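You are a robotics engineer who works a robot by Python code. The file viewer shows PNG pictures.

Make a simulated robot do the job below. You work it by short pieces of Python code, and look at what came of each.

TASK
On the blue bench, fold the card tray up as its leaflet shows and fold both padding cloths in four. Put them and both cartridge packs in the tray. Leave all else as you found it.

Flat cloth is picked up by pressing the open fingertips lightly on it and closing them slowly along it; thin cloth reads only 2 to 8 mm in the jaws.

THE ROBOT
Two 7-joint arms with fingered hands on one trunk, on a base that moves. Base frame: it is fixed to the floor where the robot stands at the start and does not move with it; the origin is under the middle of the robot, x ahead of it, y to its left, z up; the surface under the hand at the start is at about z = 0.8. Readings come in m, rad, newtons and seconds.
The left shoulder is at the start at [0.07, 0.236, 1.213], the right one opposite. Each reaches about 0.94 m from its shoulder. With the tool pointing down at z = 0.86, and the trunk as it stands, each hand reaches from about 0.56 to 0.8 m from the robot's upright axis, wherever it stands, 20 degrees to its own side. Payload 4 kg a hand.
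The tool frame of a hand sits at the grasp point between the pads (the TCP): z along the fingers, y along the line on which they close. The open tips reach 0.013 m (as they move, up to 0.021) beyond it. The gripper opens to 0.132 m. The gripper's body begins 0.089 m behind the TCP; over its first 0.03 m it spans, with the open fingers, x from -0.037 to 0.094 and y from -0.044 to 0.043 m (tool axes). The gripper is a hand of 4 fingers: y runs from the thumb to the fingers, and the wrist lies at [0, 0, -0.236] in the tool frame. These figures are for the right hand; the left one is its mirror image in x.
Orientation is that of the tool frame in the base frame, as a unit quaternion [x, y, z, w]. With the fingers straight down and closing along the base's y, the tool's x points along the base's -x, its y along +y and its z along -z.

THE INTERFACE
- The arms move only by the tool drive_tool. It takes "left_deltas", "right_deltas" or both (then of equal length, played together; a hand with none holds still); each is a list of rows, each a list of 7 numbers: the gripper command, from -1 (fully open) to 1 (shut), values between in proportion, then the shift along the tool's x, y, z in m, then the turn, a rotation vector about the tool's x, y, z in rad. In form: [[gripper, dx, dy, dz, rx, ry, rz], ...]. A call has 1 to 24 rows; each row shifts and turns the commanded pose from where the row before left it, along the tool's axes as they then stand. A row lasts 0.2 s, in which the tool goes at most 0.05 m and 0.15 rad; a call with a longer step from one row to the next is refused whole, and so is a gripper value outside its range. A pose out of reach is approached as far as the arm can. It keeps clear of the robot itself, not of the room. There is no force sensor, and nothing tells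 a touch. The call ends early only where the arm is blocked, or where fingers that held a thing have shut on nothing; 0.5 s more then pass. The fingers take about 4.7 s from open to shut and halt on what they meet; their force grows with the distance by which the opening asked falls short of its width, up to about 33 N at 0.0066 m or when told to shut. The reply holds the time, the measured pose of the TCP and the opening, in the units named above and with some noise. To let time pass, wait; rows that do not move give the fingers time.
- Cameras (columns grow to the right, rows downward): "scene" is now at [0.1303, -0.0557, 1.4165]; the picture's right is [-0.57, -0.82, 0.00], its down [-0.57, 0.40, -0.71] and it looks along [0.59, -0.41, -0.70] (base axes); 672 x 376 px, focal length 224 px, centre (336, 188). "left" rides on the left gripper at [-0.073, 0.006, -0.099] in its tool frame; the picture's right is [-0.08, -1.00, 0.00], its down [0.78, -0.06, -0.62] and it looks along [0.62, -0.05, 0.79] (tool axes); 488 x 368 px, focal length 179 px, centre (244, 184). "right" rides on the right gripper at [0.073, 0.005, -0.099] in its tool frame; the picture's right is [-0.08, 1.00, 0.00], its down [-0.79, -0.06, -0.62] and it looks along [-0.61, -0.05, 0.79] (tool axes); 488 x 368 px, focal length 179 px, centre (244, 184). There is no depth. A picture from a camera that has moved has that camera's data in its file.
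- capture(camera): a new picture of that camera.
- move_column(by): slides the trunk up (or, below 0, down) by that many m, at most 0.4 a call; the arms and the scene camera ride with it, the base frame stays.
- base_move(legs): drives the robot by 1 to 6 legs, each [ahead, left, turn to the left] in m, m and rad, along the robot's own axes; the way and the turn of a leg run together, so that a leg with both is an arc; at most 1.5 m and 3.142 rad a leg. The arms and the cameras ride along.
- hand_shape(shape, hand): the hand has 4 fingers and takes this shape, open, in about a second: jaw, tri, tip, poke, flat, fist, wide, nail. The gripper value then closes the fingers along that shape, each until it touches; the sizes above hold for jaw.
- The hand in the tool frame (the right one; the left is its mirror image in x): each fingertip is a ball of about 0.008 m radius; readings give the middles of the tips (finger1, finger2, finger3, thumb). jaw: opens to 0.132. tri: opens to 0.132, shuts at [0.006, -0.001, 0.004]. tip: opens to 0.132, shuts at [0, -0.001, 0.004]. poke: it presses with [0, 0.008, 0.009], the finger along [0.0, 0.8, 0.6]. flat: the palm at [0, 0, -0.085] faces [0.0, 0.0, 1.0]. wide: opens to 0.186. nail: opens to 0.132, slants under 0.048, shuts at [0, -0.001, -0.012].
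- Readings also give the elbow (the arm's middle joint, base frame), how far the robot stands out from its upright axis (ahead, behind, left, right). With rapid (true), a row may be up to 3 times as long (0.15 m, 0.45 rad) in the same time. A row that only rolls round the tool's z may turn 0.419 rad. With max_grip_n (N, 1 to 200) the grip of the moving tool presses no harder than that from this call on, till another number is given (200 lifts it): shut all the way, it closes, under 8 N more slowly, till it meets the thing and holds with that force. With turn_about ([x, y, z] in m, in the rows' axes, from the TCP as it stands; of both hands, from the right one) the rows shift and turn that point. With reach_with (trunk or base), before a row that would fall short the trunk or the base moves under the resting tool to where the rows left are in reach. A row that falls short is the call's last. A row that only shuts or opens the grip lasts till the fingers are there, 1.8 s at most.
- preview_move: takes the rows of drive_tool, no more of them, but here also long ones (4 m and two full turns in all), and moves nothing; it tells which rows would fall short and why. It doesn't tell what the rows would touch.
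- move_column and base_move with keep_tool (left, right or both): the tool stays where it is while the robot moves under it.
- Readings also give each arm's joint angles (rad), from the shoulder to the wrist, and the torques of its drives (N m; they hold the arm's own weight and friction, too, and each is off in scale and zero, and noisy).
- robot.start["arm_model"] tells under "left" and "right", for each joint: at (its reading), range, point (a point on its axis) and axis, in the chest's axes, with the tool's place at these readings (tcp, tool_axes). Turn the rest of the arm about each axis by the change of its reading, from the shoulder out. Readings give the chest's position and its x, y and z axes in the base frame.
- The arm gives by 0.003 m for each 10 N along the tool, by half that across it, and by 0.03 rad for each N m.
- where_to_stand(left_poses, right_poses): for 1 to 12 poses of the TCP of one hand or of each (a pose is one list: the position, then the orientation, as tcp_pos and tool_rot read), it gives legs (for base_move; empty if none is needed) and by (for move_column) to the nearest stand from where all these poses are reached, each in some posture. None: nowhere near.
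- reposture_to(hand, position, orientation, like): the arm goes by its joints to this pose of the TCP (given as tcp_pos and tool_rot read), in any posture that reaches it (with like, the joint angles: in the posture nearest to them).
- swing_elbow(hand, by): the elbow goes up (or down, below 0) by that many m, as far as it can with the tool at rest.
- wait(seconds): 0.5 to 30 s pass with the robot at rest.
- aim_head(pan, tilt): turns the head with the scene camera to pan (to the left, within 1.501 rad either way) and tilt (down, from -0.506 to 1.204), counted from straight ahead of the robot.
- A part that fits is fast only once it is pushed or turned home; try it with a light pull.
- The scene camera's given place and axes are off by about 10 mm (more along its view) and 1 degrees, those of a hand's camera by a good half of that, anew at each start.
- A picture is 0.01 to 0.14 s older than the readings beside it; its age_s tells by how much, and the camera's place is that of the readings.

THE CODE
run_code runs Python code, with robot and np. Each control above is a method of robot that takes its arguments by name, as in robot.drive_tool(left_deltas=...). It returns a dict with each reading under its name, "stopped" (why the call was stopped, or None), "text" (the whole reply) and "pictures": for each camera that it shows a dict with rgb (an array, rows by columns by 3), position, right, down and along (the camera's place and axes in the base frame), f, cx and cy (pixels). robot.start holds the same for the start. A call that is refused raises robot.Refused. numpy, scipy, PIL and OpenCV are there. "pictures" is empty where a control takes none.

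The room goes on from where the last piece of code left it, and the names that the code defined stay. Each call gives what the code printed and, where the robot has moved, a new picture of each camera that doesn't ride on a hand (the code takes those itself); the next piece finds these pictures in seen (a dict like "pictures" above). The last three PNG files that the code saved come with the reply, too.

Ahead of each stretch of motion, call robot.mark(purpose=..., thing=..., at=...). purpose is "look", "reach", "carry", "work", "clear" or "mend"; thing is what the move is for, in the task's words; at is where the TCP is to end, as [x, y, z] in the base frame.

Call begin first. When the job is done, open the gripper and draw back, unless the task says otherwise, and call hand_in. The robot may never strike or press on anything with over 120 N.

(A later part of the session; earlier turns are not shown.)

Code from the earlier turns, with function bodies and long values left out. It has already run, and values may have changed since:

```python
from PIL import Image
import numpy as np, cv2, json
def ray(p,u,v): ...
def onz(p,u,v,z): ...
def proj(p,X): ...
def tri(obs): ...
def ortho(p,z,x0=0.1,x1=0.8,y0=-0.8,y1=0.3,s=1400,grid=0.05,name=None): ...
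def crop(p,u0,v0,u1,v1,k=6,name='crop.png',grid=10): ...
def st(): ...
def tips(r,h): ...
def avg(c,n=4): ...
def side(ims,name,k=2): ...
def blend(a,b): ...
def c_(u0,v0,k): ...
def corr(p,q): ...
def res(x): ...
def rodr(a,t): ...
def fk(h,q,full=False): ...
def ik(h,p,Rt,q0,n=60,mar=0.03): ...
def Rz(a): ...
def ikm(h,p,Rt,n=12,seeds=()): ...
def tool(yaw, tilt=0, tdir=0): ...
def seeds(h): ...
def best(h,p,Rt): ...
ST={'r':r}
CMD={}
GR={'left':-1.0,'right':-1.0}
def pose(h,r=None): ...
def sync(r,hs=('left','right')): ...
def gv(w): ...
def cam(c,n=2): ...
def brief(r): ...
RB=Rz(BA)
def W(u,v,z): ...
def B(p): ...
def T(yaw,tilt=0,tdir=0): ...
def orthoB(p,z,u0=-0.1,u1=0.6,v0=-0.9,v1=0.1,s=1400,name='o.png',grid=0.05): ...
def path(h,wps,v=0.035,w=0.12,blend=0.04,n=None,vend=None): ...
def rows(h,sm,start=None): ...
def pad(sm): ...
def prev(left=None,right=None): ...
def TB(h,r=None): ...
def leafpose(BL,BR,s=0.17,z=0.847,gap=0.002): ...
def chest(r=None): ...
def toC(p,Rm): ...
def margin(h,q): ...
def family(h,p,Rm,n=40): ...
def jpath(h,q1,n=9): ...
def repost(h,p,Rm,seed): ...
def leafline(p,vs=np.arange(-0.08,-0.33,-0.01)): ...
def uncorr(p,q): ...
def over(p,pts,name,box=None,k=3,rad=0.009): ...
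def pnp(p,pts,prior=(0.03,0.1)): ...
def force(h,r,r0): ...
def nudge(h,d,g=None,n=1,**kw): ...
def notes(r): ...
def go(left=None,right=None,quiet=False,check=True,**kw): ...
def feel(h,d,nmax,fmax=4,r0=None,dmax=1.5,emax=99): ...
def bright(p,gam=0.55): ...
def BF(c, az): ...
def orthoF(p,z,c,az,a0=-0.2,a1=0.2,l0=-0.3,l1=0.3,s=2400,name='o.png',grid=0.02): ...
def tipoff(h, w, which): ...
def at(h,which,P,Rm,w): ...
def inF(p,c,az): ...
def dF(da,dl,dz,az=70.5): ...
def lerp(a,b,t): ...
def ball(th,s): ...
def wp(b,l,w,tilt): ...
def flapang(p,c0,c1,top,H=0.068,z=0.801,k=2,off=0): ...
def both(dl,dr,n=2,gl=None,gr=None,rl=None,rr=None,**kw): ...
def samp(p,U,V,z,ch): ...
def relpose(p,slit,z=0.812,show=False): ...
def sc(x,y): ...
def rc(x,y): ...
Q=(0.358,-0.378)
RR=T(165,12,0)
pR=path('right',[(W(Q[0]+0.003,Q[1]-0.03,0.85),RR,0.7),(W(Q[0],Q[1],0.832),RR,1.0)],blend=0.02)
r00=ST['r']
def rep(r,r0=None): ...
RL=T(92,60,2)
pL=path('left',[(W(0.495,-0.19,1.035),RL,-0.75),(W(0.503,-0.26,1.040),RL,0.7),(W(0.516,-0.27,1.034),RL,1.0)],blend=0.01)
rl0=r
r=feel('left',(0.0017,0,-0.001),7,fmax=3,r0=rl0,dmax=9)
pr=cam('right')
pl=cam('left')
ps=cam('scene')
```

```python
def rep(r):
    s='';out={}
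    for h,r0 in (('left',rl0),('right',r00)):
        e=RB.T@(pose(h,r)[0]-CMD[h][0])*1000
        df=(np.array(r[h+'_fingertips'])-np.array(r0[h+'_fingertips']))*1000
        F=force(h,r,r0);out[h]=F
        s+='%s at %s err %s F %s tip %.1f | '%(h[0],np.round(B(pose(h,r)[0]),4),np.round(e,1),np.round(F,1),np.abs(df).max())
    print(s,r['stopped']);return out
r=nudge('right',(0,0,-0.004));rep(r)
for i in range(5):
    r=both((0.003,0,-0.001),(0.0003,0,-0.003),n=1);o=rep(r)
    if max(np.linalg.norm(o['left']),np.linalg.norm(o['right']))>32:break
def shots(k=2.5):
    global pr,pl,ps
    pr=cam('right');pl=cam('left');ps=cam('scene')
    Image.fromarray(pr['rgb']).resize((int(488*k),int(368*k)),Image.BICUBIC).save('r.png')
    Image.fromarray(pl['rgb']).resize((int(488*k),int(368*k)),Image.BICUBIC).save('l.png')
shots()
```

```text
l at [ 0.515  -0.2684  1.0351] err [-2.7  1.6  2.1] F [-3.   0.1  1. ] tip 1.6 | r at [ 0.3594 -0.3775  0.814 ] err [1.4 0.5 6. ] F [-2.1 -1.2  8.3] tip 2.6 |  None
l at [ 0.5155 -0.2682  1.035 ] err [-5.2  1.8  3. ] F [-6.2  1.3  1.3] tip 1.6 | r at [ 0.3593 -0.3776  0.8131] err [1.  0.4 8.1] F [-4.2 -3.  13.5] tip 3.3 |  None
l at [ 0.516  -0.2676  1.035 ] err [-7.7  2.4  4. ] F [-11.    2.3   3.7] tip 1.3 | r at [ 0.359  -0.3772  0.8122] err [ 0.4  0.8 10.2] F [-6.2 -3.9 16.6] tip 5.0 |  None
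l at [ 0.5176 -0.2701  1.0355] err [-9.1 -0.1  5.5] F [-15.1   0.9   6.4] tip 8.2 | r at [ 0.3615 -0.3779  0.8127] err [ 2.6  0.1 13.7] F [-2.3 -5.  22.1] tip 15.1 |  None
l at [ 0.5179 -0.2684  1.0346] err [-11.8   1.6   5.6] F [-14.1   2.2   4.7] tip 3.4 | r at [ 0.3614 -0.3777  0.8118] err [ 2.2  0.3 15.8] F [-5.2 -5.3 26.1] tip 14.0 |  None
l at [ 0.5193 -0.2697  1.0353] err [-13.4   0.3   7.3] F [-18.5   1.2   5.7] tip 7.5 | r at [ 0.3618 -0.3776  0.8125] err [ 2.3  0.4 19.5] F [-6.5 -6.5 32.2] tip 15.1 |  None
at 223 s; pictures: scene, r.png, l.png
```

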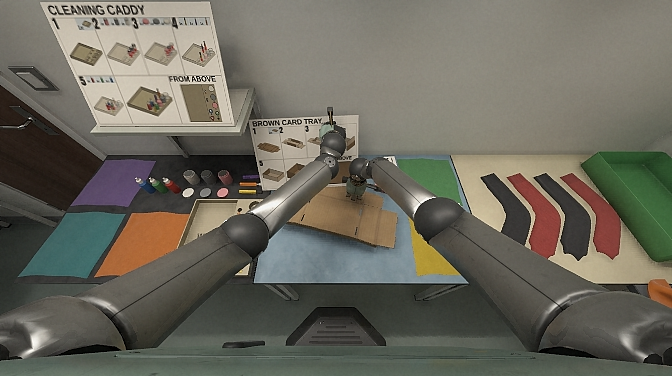

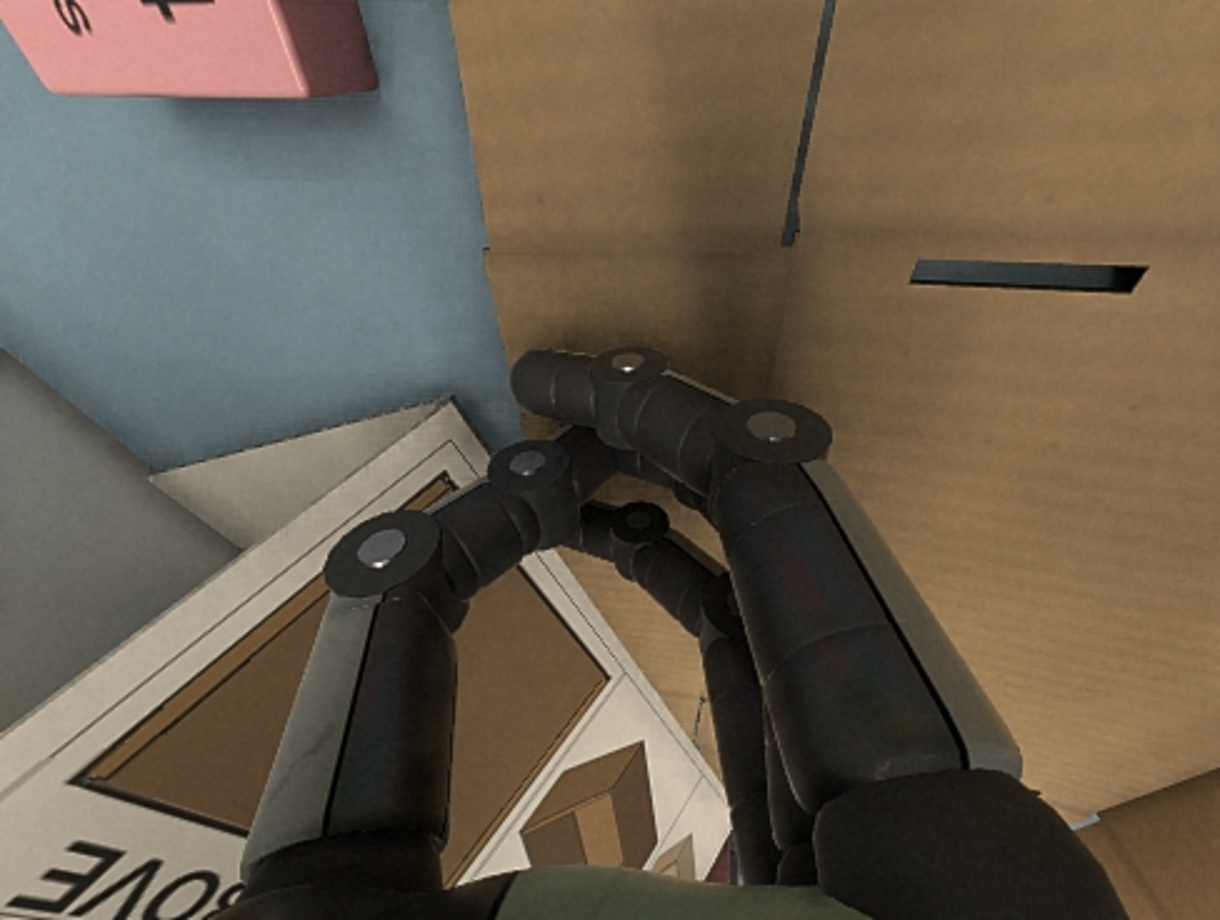

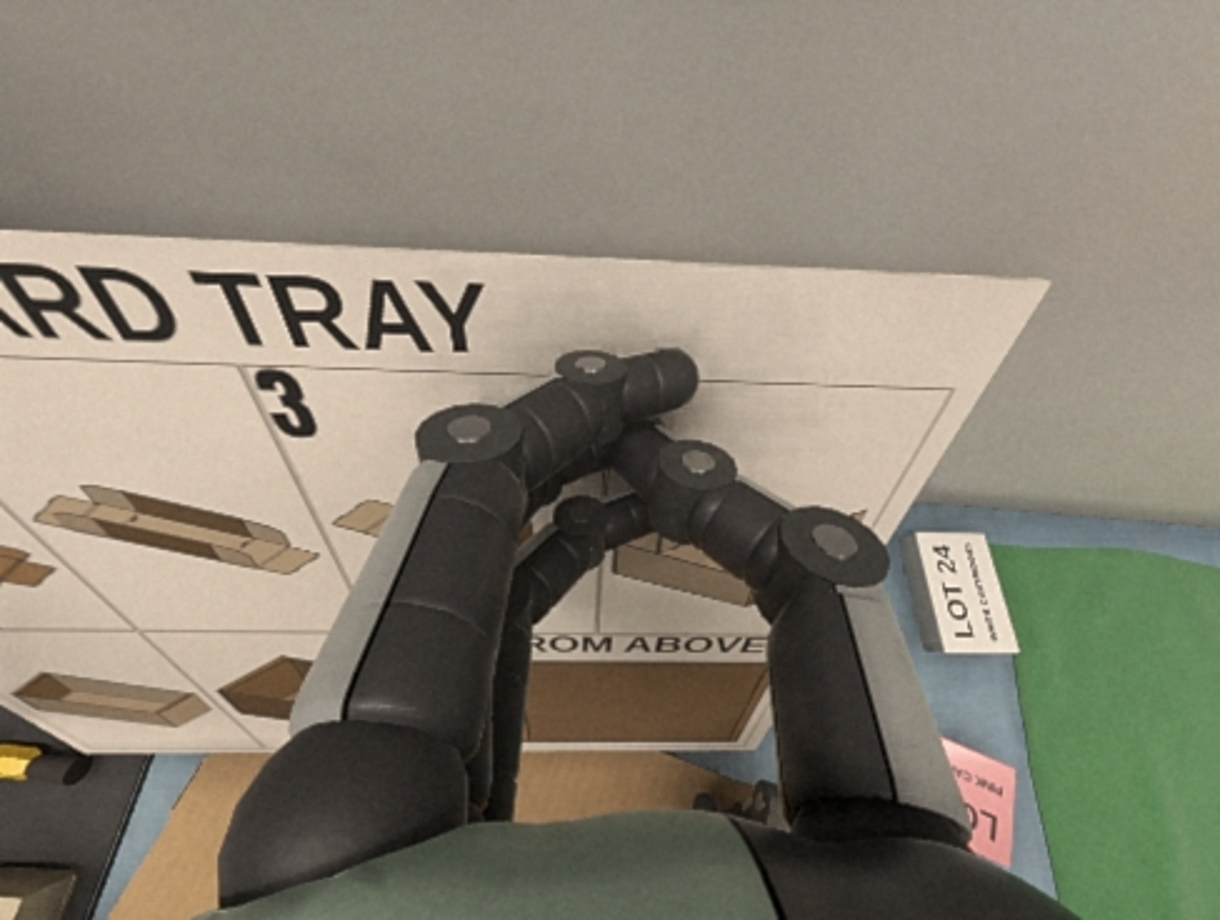

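```python
for i in range(9):
    pL0=B(pose('left')[0])
    r=both((0.0038,0,-0.0013),(0.0004,0.0003,-0.0016),n=1);o=rep(r)
    if max(np.linalg.norm(o['left']),np.linalg.norm(o['right']))>55 or B(pose('left')[0])[0]-pL0[0]>0.004:break
shots()
brief(r)
```

```text
l at [ 0.5213 -0.2697  1.0359] err [-15.2   0.3   9.2] F [-22.2   2.6   8.8] tip 7.4 | r at [ 0.362  -0.3775  0.813 ] err [ 2.1  0.2 21.6] F [-7.3 -8.2 36.6] tip 15.1 |  None
l at [ 0.5234 -0.2698  1.0362] err [-16.9   0.2  10.8] F [-26.    2.8  11.2] tip 4.6 | r at [ 0.3632 -0.3771  0.8138] err [ 2.9  0.3 24. ] F [-6.7 -7.7 37.6] tip 15.1 |  None
t 227.4 stopped stopped in row 1 (right hand): the arm was blocked; the commanded pose is now the measured one
left [ 0.7041 -0.1454  1.0375] err mm [-19.5   1.7  13.4] rot [0.003 0.007 0.007] w 0.0 q [ 0.68 -0.1  -0.77  0.88  0.44 -0.67  2.03] tau [15.38, -1.45, 1.27, 6.31, -0.18, 0.71, 0.02]
right [ 0.5372 -0.2222  0.818 ] err mm [12.   0.8 29.8] rot [-0.008 -0.014 -0.002] w 0.0 q [ 0.79 -0.02 -0.75  0.46 -0.55 -0.83 -1.78] tau [12.01, -2.04, 0.79, 1.55, -0.12, 0.65, -0.16]
Traceback (most recent call last):
  File "code69", line 4, in <module>
    r=both((0.0038,0,-0.0013),(0.0004,0.0003,-0.0016),n=1);o=rep(r)
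  File "code48", line 8, in both
    return go(**o,quiet=True,**kw)
  File "code30", line 16, in go
    brief(r);sync(r,list(sm));raise RuntimeError('cut short: %s %s'%(r['stopped'],notes(r)))
                              ^^^^^^^^^^^^^^^^^^^^^^^^^^^^^^^^^^^^^^^^^^^^^^^^^^^^^^^^^^^^^^
RuntimeError: cut short: stopped in row 1 (right hand): the arm was blocked; the commanded pose is now the measured one ["left joints allow a turn about the tool's z of: [6.283, -0.698]", "right joints allow a turn about the tool's z of: [2.443, -1.396]", 'stopped in row 1 (right hand): the arm was blocked; the commanded pose is now the measured one']
at 227 s; pictures: scene
```

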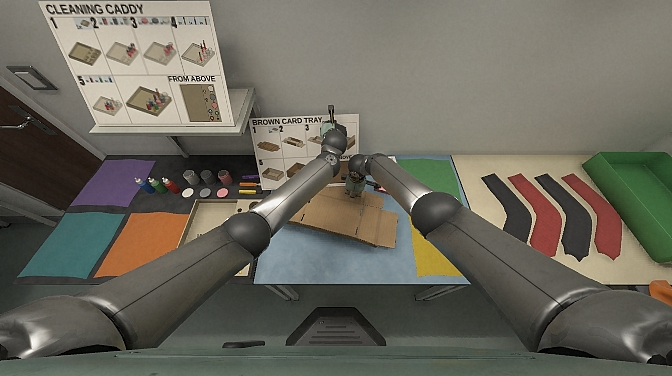

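```python
print(ST['r']['text'])
rr=robot.capture(camera='right');print(rr['text'][:1500])
shots()
```

```text
time: 227.4
left_tcp_pos: [0.7041, -0.1454, 1.0375]
left_tool_rot: [0.053, 0.866, -0.029, 0.496]
left_gripper_width: 0.0
left_shape: jaw
left_fingertips: [[-0.0229, -0.0057, -0.0001], [-0.0002, 0.0092, 0.004], [0.0229, -0.0064, 0.0012], [-0.0002, -0.0021, 0.0009]]
left_joint angles: [0.682, -0.099, -0.768, 0.885, 0.44, -0.667, 2.032]
left_joint torques: [15.38, -1.45, 1.27, 6.31, -0.18, 0.71, 0.02]
left_elbow: [0.2329, 0.099, 1.205]
right_tcp_pos: [0.5372, -0.2222, 0.818]
right_tool_rot: [-0.538, 0.835, -0.077, 0.081]
right_gripper_width: 0.0
right_shape: jaw
right_fingertips: [[0.0231, -0.0121, -0.0026], [0.0001, 0.0092, 0.0037], [-0.0226, -0.0119, -0.003], [0.0003, -0.0012, -0.001]]
right_joint angles: [0.789, -0.017, -0.75, 0.456, -0.548, -0.827, -1.785]
right_joint torques: [12.01, -2.04, 0.79, 1.55, -0.12, 0.65, -0.16]
right_elbow: [0.199, -0.2881, 1.23]
left joints allow a turn about the tool's z of: [6.283, -0.698]
right joints allow a turn about the tool's z of: [2.443, -1.396]
trunk travel left (down, up): [-0.938, 0.002]
robot x, y, heading: [-0.0944, -0.0294, -0.16]
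stands out: [0.83, 0.29, 0.3, 0.3]
chest position: [-0.1002, -0.0277, 1.4575]
chest axes: [[0.9869, -0.1615, 0.0033], [0.1615, 0.9869, -0.0001], [-0.0033, 0.0006, 1.0]]
head pan, tilt: [-0.002, 0.998]
stopped in row 1 (right hand): the arm was blocked; the commanded pose is now the measured one
taken
at 229 s; pictures: r.png, l.png
```

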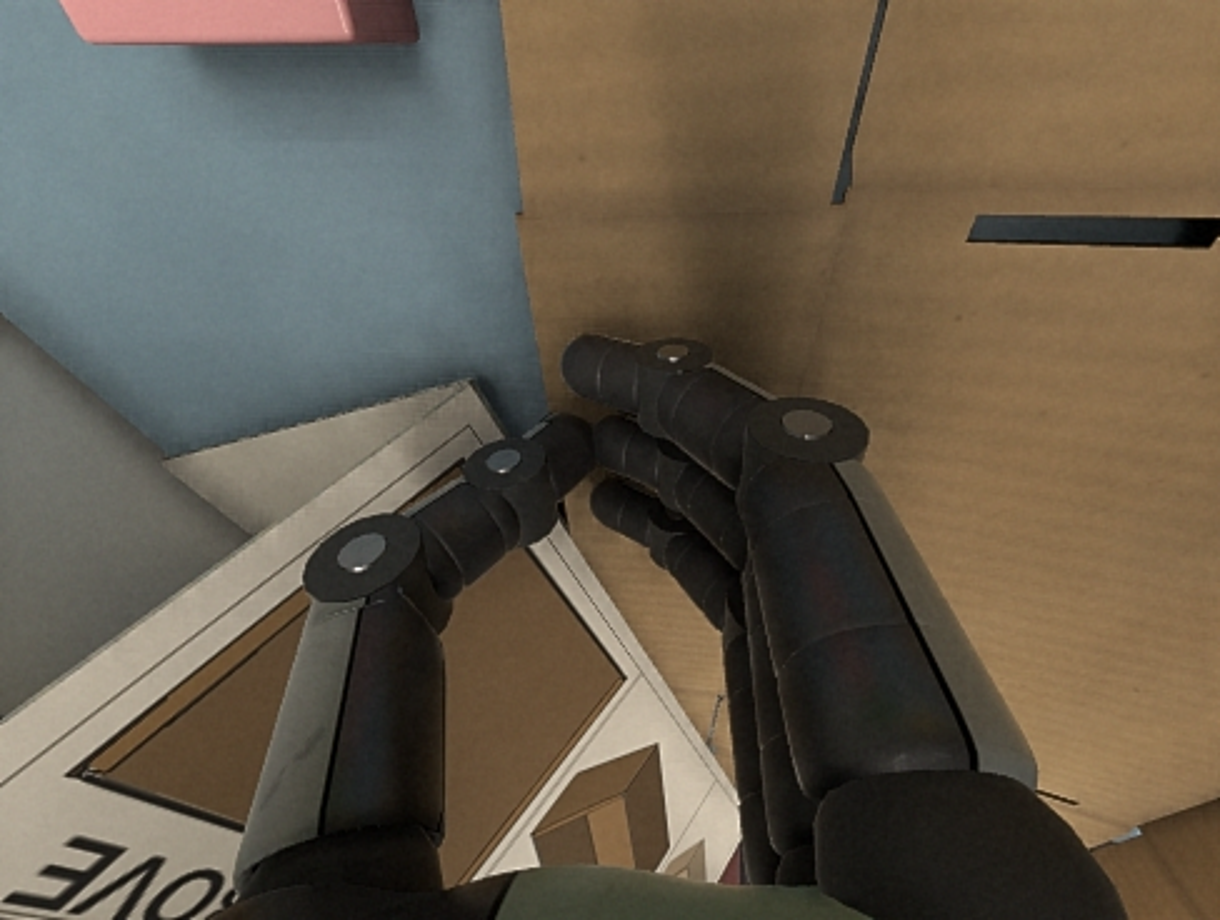

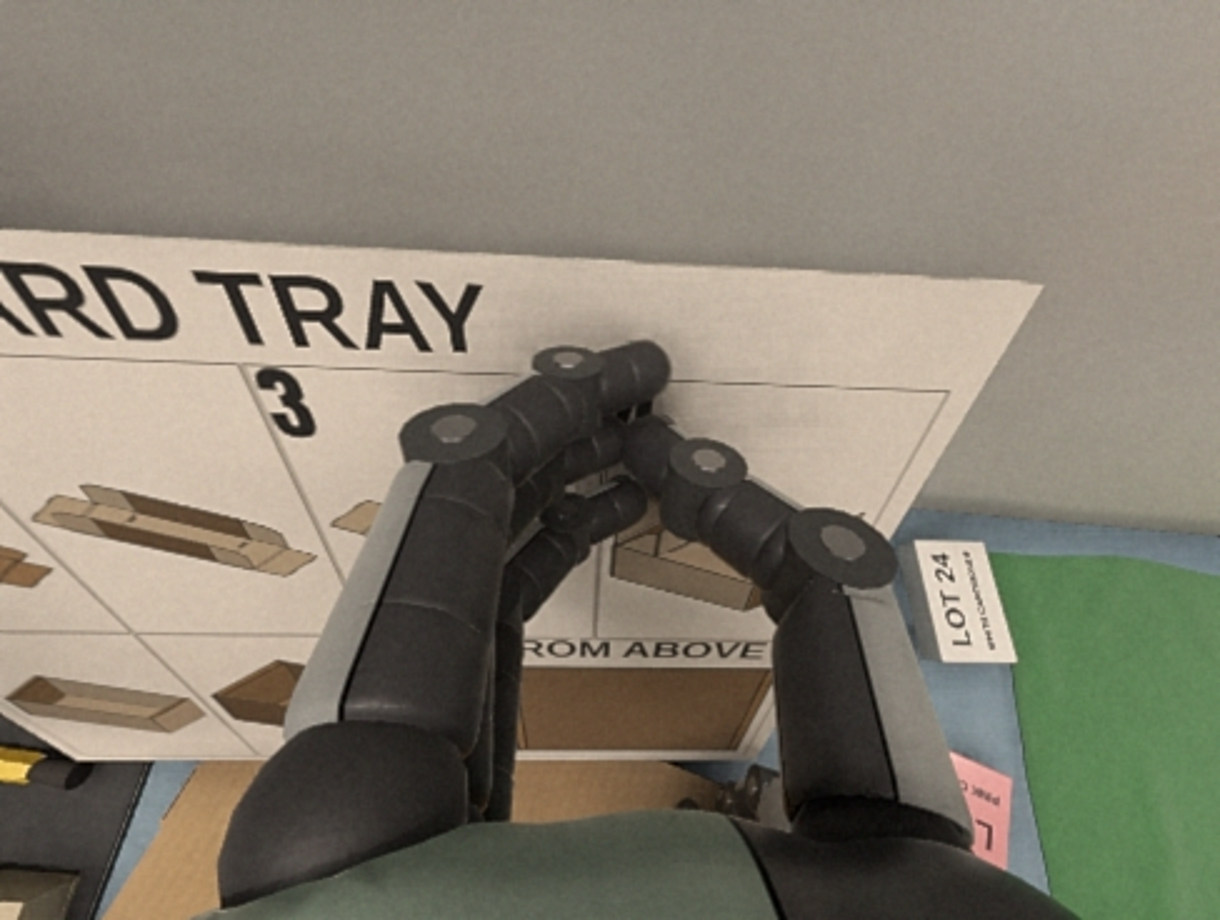

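```python
for h,r0 in (('left',rl0),('right',r00)):
    print(h,'q0',r0[h+'_joint angles'],'q',r[h+'_joint angles'])
    print(' tau0',r0[h+'_joint torques'],'tau',r[h+'_joint torques'])
    q=np.array(r[h+'_joint angles']);p,Rm,P,A=fk(h,q,True);J=np.cross(A,p-P)
    F=chest(r)[1].T@RB@force(h,r,r0);print(' J F',np.round(-J@F,2),' dt',np.round(np.array(r[h+'_joint torques'])-r0[h+'_joint torques'],2))
    print(np.round(J,3))
print(r['chest position'],r['chest axes'],r00['chest position'],r00['chest axes'])
crop(pr,170,135,310,330,6,'c.png');
```

```text
left q0 [0.634, -0.051, -0.798, 1.0, 0.463, -0.7, 2.026] q [0.696, -0.105, -0.763, 0.838, 0.417, -0.634, 2.056]
 tau0 [14.52, -4.5, 0.68, 10.19, 0.45, 0.57, -0.06] tau [17.55, -0.84, 1.68, 7.6, -0.17, 1.46, -0.07]
 J F [ 2.46  3.31  1.62 -2.72 -0.51  1.07 -0.  ]  dt [ 3.03  3.66  1.   -2.59 -0.62  0.89 -0.01]
[[ 0.427  0.001  0.748]
 [ 0.142  0.808 -0.17 ]
 [ 0.123  0.296  0.062]
 [ 0.066 -0.3    0.461]
 [ 0.054  0.24   0.108]
 [ 0.11  -0.106  0.181]
 [-0.     0.    -0.   ]]
right q0 [0.693, 0.08, -0.707, 0.745, -0.675, -0.962, -1.67] q [0.782, -0.023, -0.747, 0.433, -0.525, -0.812, -1.808]
 tau0 [18.4, -1.12, 2.69, 5.77, 0.18, 0.18, -0.1] tau [1.39, -3.85, -0.89, -2.51, -1.24, 1.68, 0.06]
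 J F [-17.92  -2.28  -2.44  -6.7   -1.35   1.42  -0.  ]  dt [-17.01  -2.73  -3.58  -8.28  -1.42   1.5    0.16]
[[ 0.648  0.001  0.586]
 [ 0.102 -0.873 -0.1  ]
 [ 0.087  0.044  0.088]
 [ 0.254  0.359  0.294]
 [ 0.206 -0.116  0.047]
 [ 0.111  0.207  0.024]
 [-0.    -0.    -0.   ]]
[-0.1089, -0.0265, 1.4581] [[0.9868, -0.1618, 0.0091], [0.1618, 0.9868, 0.0001], [-0.009, 0.0014, 1.0]] [-0.0927, -0.0291, 1.4565] [[0.9868, -0.1619, -0.0026], [0.1619, 0.9868, 0.0001], [0.0025, -0.0006, 1.0]]
at 229 s; pictures: c.png
```

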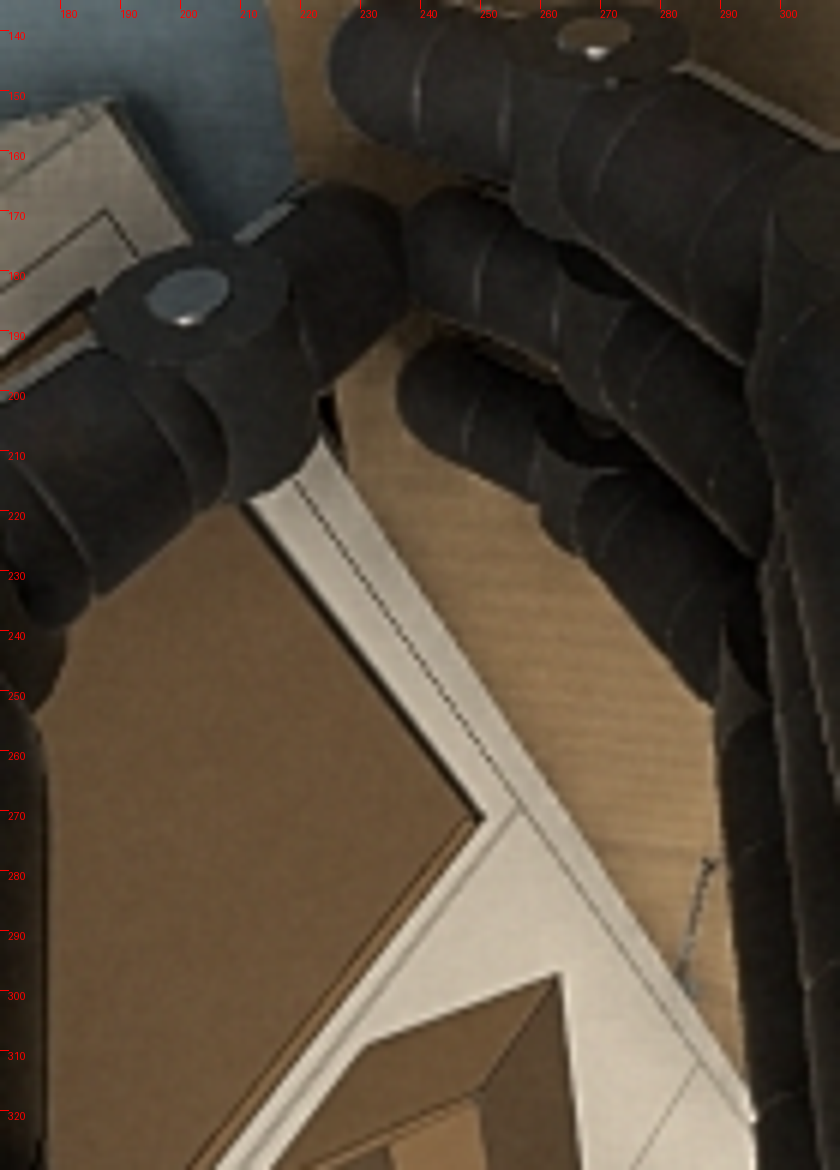

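```python
robot.mark(purpose='mend',thing='leaflet clamped on the card tray',at=W(0.49,-0.27,1.045).tolist())
r=go(left=path('left',[(W(0.487,-0.28,1.05),RL,1.0)]),right=path('right',[(CMD['right'][0]+np.array([0,0,-0.004]),CMD['right'][1],1.0)],n=4),quiet=True)
r=robot.base_move(legs=[[0.085,0,0]],keep_tool='both');ST['r']=r;print(notes(r));brief(r)
r=robot.hand_shape(shape='flat',hand='left');ST['r']=r;print(r['text'])
shots()
```

```text
[]
t 234.0 stopped None
left [ 0.6764 -0.1485  1.041 ] err mm [10.8 -0.8 -9. ] rot [ 0.003  0.002 -0.004] w 0.0 q [ 0.44  0.06 -0.95  1.4   0.75 -0.85  1.86] tau [11.69, -5.17, 1.42, 9.84, 0.23, 0.56, 0.01]
right [ 0.5384 -0.2212  0.8135] err mm [ 1.2  1.  -0.5] rot [ 0.004 -0.002  0.   ] w 0.0039 q [ 0.5   0.18 -0.76  1.06 -0.67 -1.04 -1.56] tau [10.29, 3.18, 1.63, 0.34, 0.32, 0.05, -0.09]
time: 234.9
left_tcp_pos: [0.6777, -0.1494, 1.0406]
left_tool_rot: [0.059, 0.865, -0.032, 0.498]
left_gripper_width: 0.1261
left_shape: flat
left_fingertips: [[-0.0228, 0.0084, 0.0142], [-0.0002, 0.0315, 0.0159], [0.0227, 0.0119, 0.0147], [-0.0004, 0.0213, 0.0012]]
left_joint angles: [0.445, 0.063, -0.956, 1.405, 0.754, -0.855, 1.855]
left_joint torques: [11.08, -4.77, 1.35, 9.84, 0.23, 0.58, -0.01]
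left_elbow: [0.2589, 0.148, 1.1521]
right_tcp_pos: [0.5402, -0.2212, 0.8154]
right_tool_rot: [-0.538, 0.835, -0.076, 0.083]
right_gripper_width: 0.0013
right_shape: jaw
right_fingertips: [[0.0232, 0.0002, 0.0038], [0.0003, 0.0034, 0.0039], [-0.0229, 0.0019, 0.0047], [-0.0003, -0.0111, 0.0023]]
right_joint angles: [0.499, 0.185, -0.757, 1.073, -0.677, -1.052, -1.55]
right_joint torques: [13.38, -0.15, 3.12, 5.13, -0.02, 0.11, 0.0]
right_elbow: [0.1951, -0.3581, 1.1661]
trunk travel left (down, up): [-0.938, 0.002]
robot x, y, heading: [-0.0068, -0.042, -0.163]
stands out: [0.73, 0.29, 0.31, 0.36]
chest position: [-0.0076, -0.0434, 1.4582]
chest axes: [[0.9866, -0.1631, -0.0026], [0.1631, 0.9866, 0.0003], [0.0025, -0.0007, 1.0]]
head pan, tilt: [-0.002, 0.998]
at 235 s; pictures: scene, r.png, l.png
```

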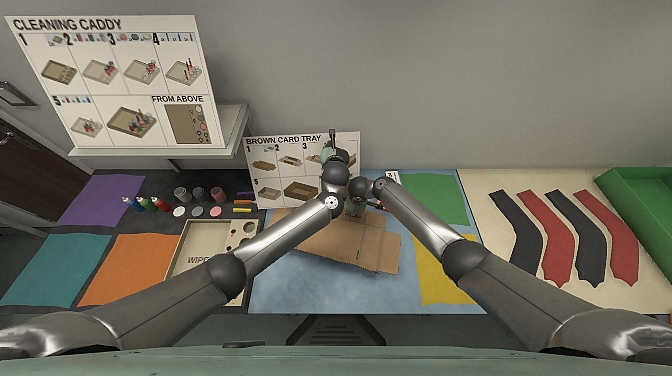

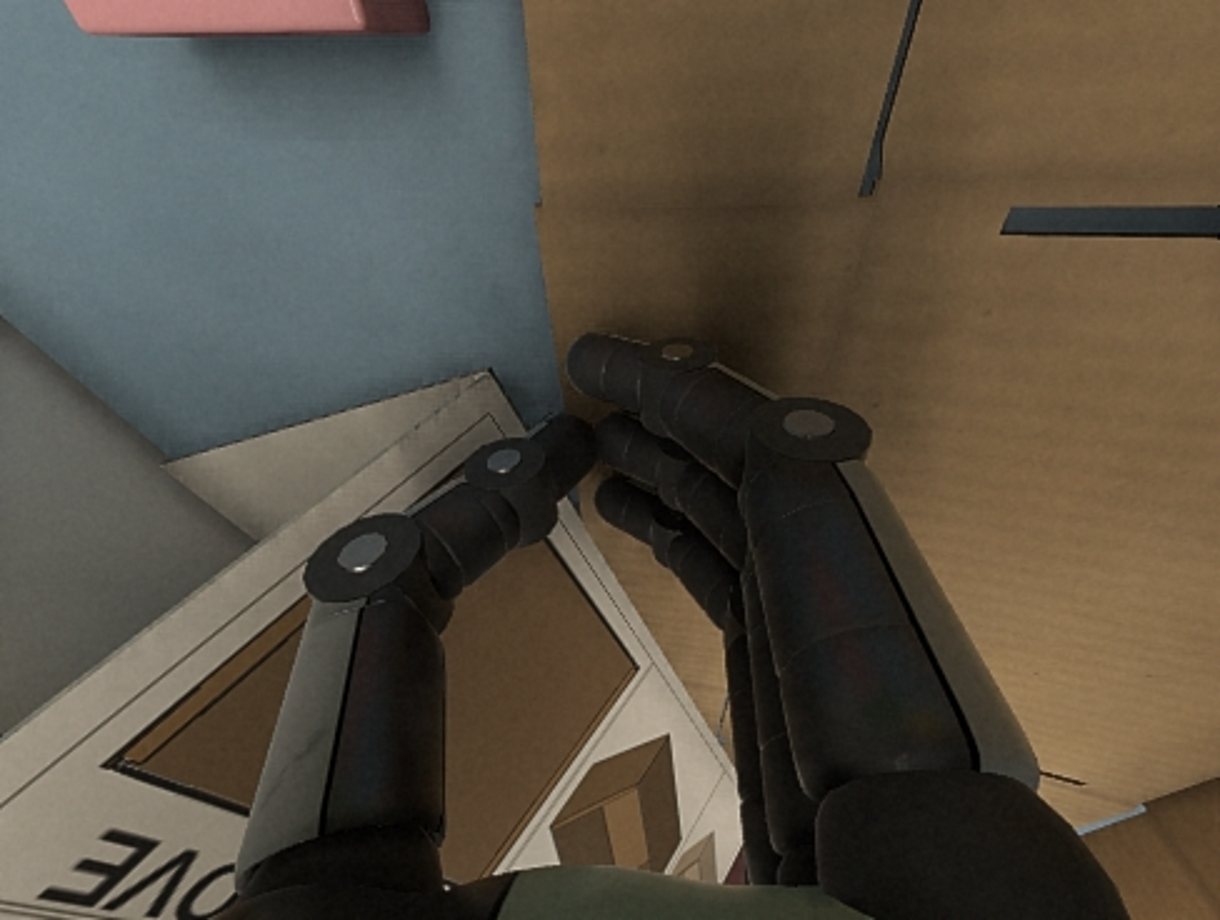

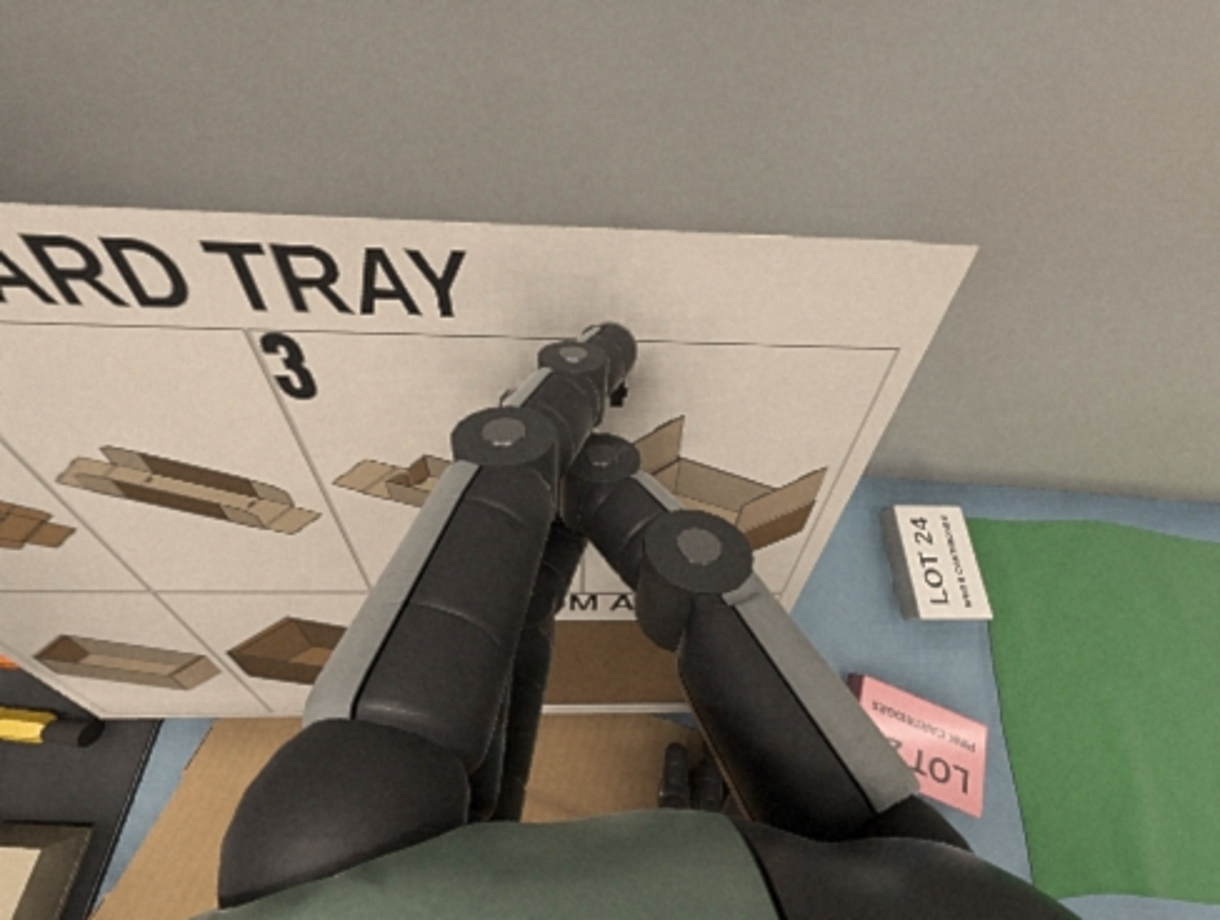

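```python
sync(ST['r'],['left','right']);GR['left']=-1.0;GR['right']=1.0
print(np.round(B(CMD['left'][0]),4),np.round(B(CMD['right'][0]),4),GR)
pr0=B(CMD['right'][0])
RR=T(165,5,0)
r=go(left=path('left',[(W(0.508,-0.265,1.053),RL,-1.0)],n=4),right=path('right',[(W(pr0[0]+0.002,pr0[1]-0.012,0.832),RR,1.0)],n=4),quiet=True)
r=robot.hand_shape(shape='flat',hand='right');ST['r']=r;GR['right']=-1.0
rl0=r00=r;brief(r);print(r['left_fingertips'],r['right_fingertips'])
for i in range(3):
    r=both((0.002,0,-0.0005),(0,0,-0.004),n=1);rep(r)
shots()
```

```text
[ 0.4992 -0.2797  1.0406] [ 0.3752 -0.3729  0.8154] {'left': -1.0, 'right': 1.0}
t 240.4 stopped None
left [ 0.6873 -0.1354  1.053 ] err mm [-1.5  0.9  0. ] rot [0.003 0.002 0.003] w 0.1261 q [ 0.45  0.09 -0.92  1.44  0.74 -0.88  1.84] tau [11.63, -4.33, 1.31, 10.12, 0.27, 0.53, -0.02]
right [ 0.5393 -0.2338  0.8289] err mm [-0.9 -0.4 -3.1] rot [-0.001  0.003  0.003] w 0.1261 q [ 0.56  0.11 -0.58  0.93 -0.9  -1.13 -1.54] tau [17.47, -1.32, 2.72, 7.19, -0.12, 0.03, -0.11]
[[-0.0228, 0.0084, 0.0142], [-0.0002, 0.0339, 0.0148], [0.0227, 0.0102, 0.0142], [0.0003, 0.0249, -0.0044]] [[0.0228, 0.0092, 0.0142], [-0.0002, 0.0308, 0.0175], [-0.0232, 0.0077, 0.0131], [-0.0002, 0.0189, -0.0015]]
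l at [ 0.5085 -0.2648  1.053 ] err [-1.5  0.2  0.5] F [-0.4  0.2  0.3] tip 0.9 | r at [ 0.3775 -0.3853  0.8269] err [ 0.4 -0.5 -1.1] F [ 0.7 -0.8  4.1] tip 2.2 |  None
l at [ 0.5094 -0.2646  1.0531] err [-2.6  0.4  1.1] F [-0.9  0.4  0.4] tip 0.9 | r at [ 0.3745 -0.3843  0.8263] err [-2.6  0.5  2.3] F [-7.4 -0.3 13.2] tip 2.4 |  None
l at [ 0.5121 -0.2651  1.0519] err [-1.9 -0.1  0.4] F [ 0.8 -0.2 -0.6] tip 1.4 | r at [ 0.375  -0.3841  0.8258] err [-2.2  0.7  5.8] F [-11.6  -2.   23.7] tip 2.4 |  None
at 244 s; pictures: scene, r.png, l.png
```

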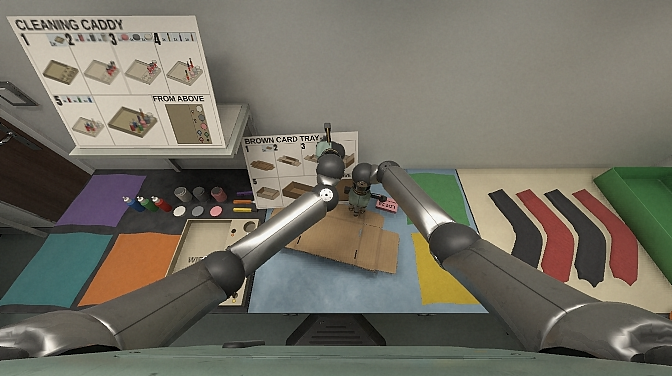

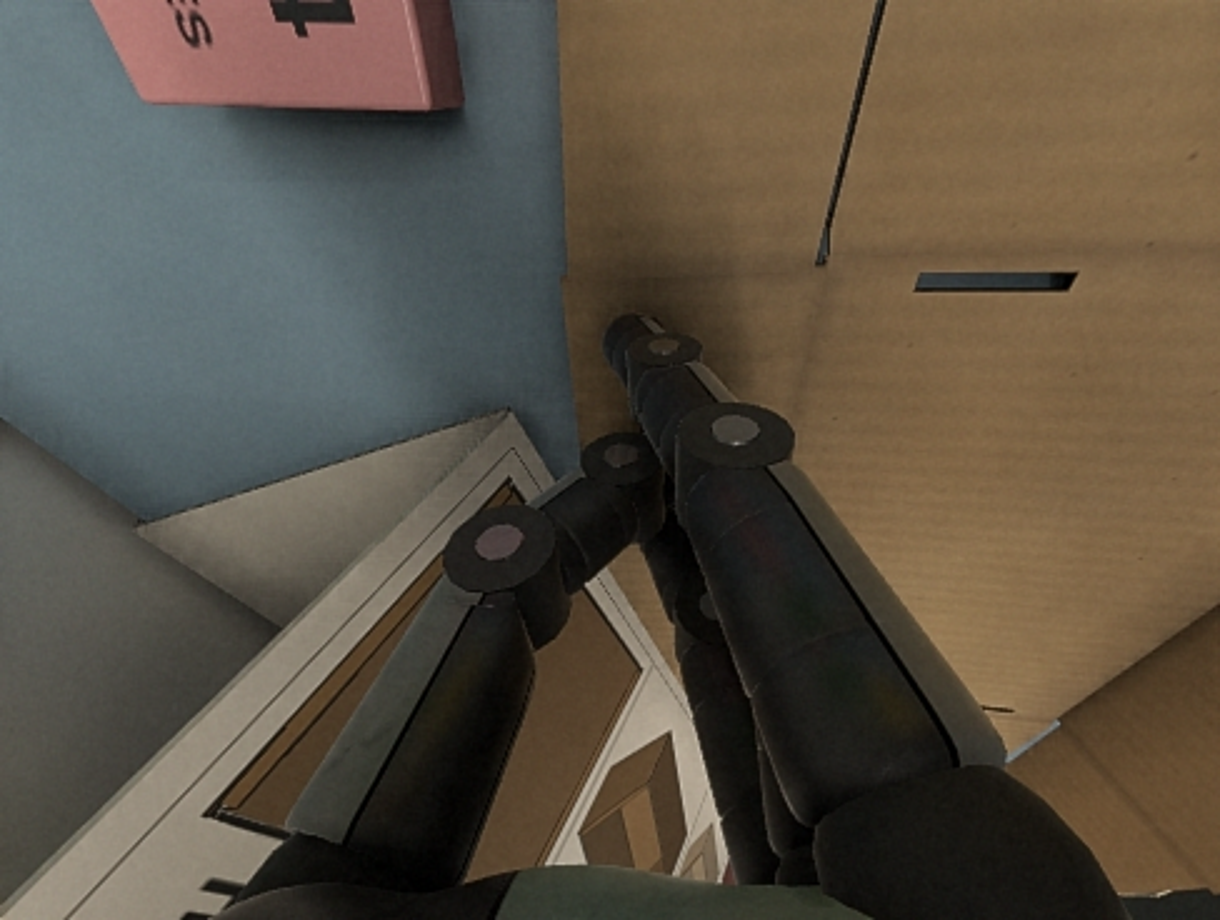

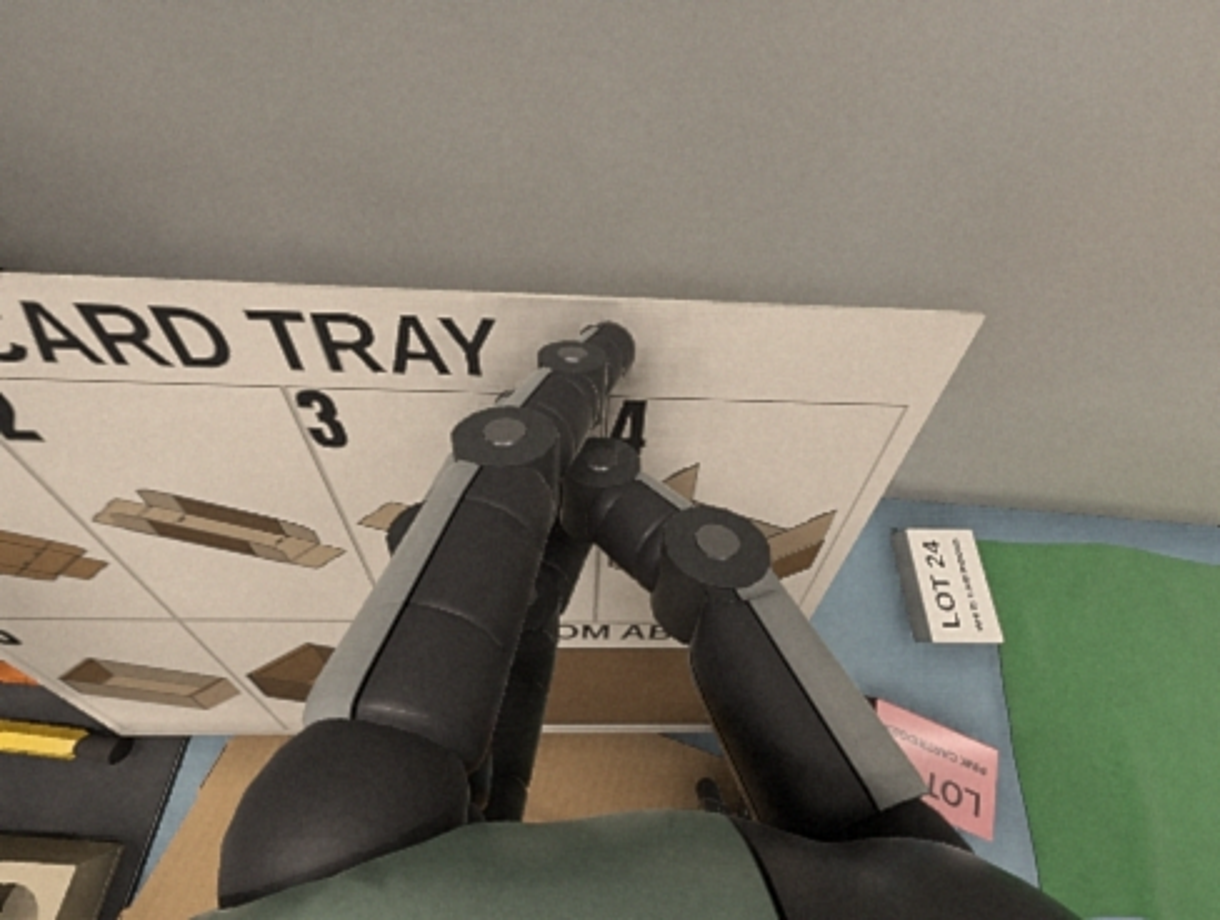

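```python
LOG=[]
def snap(o):
    LOG.append((o,cam('right',4),cam('left',2),ST['r']))
snap(None)
for i in range(12):
    pL0=B(pose('left')[0])
    dr=(0.0001,0,-0.0008)
    r=both((0.0028,0,-0.0011),dr,n=1);o=rep(r)
    if np.linalg.norm(o['left'])>30 or np.linalg.norm(o['right'])>50:break
snap(o);shots()
```

```text
l at [ 0.5135 -0.2655  1.0516] err [-3.3 -0.5  1.2] F [-4.1 -0.2  0.9] tip 1.2 | r at [ 0.3757 -0.3841  0.8259] err [-1.6  0.7  6.7] F [-9.1 -1.8 22.7] tip 3.4 |  None
l at [ 0.5139 -0.2638  1.0515] err [-5.7  1.2  2.2] F [-8.4  3.1  4.4] tip 2.7 | r at [ 0.3757 -0.384   0.8259] err [-1.7  0.8  7.5] F [-8.1 -2.9 23.7] tip 3.4 |  None
l at [ 0.515  -0.2635  1.0521] err [-7.4  1.5  3.9] F [-12.1   4.4   6.7] tip 2.7 | r at [ 0.3753 -0.3838  0.8263] err [-2.2  1.1  8.7] F [-9.  -2.6 25.1] tip 2.4 |  None
l at [ 0.5164 -0.2637  1.0524] err [-8.8  1.3  5.3] F [-13.2   5.    9. ] tip 2.0 | r at [ 0.3757 -0.3842  0.8273] err [-1.8  0.6 10.5] F [-6.3 -3.8 27.2] tip 2.7 |  None
l at [ 0.5189 -0.2637  1.0525] err [-9.1  1.3  6.5] F [-14.2   4.9   9.8] tip 2.0 | r at [ 0.3747 -0.3839  0.8272] err [-3.   1.  11.2] F [-9.6 -3.4 28.6] tip 2.7 |  None
l at [ 0.5201 -0.2642  1.0532] err [-10.7   0.8   8.3] F [-19.6   5.2  13. ] tip 2.0 | r at [ 0.3763 -0.3841  0.8278] err [-1.5  0.7 12.6] F [-4.5 -3.8 28.4] tip 1.8 |  None
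l at [ 0.5218 -0.2641  1.0533] err [-11.8   0.9   9.5] F [-20.6   5.9  14.5] tip 2.0 | r at [ 0.374  -0.3838  0.8279] err [-3.8  1.1 13.5] F [-8.  -3.8 30.4] tip 2.6 |  None
l at [ 0.5239 -0.2643  1.0538] err [-12.5   0.7  11.1] F [-23.    6.3  17.4] tip 3.4 | r at [ 0.3768 -0.3843  0.8286] err [-1.2  0.6 15. ] F [-5.1 -3.7 32.2] tip 2.9 |  None
l at [ 0.5249 -0.2644  1.0542] err [-14.3   0.6  12.6] F [-25.9   6.6  19.3] tip 3.4 | r at [ 0.3747 -0.3839  0.8284] err [-3.4  1.  15.6] F [-8.9 -4.1 34.4] tip 2.9 |  None
at 253 s; pictures: scene, r.png, l.png
```

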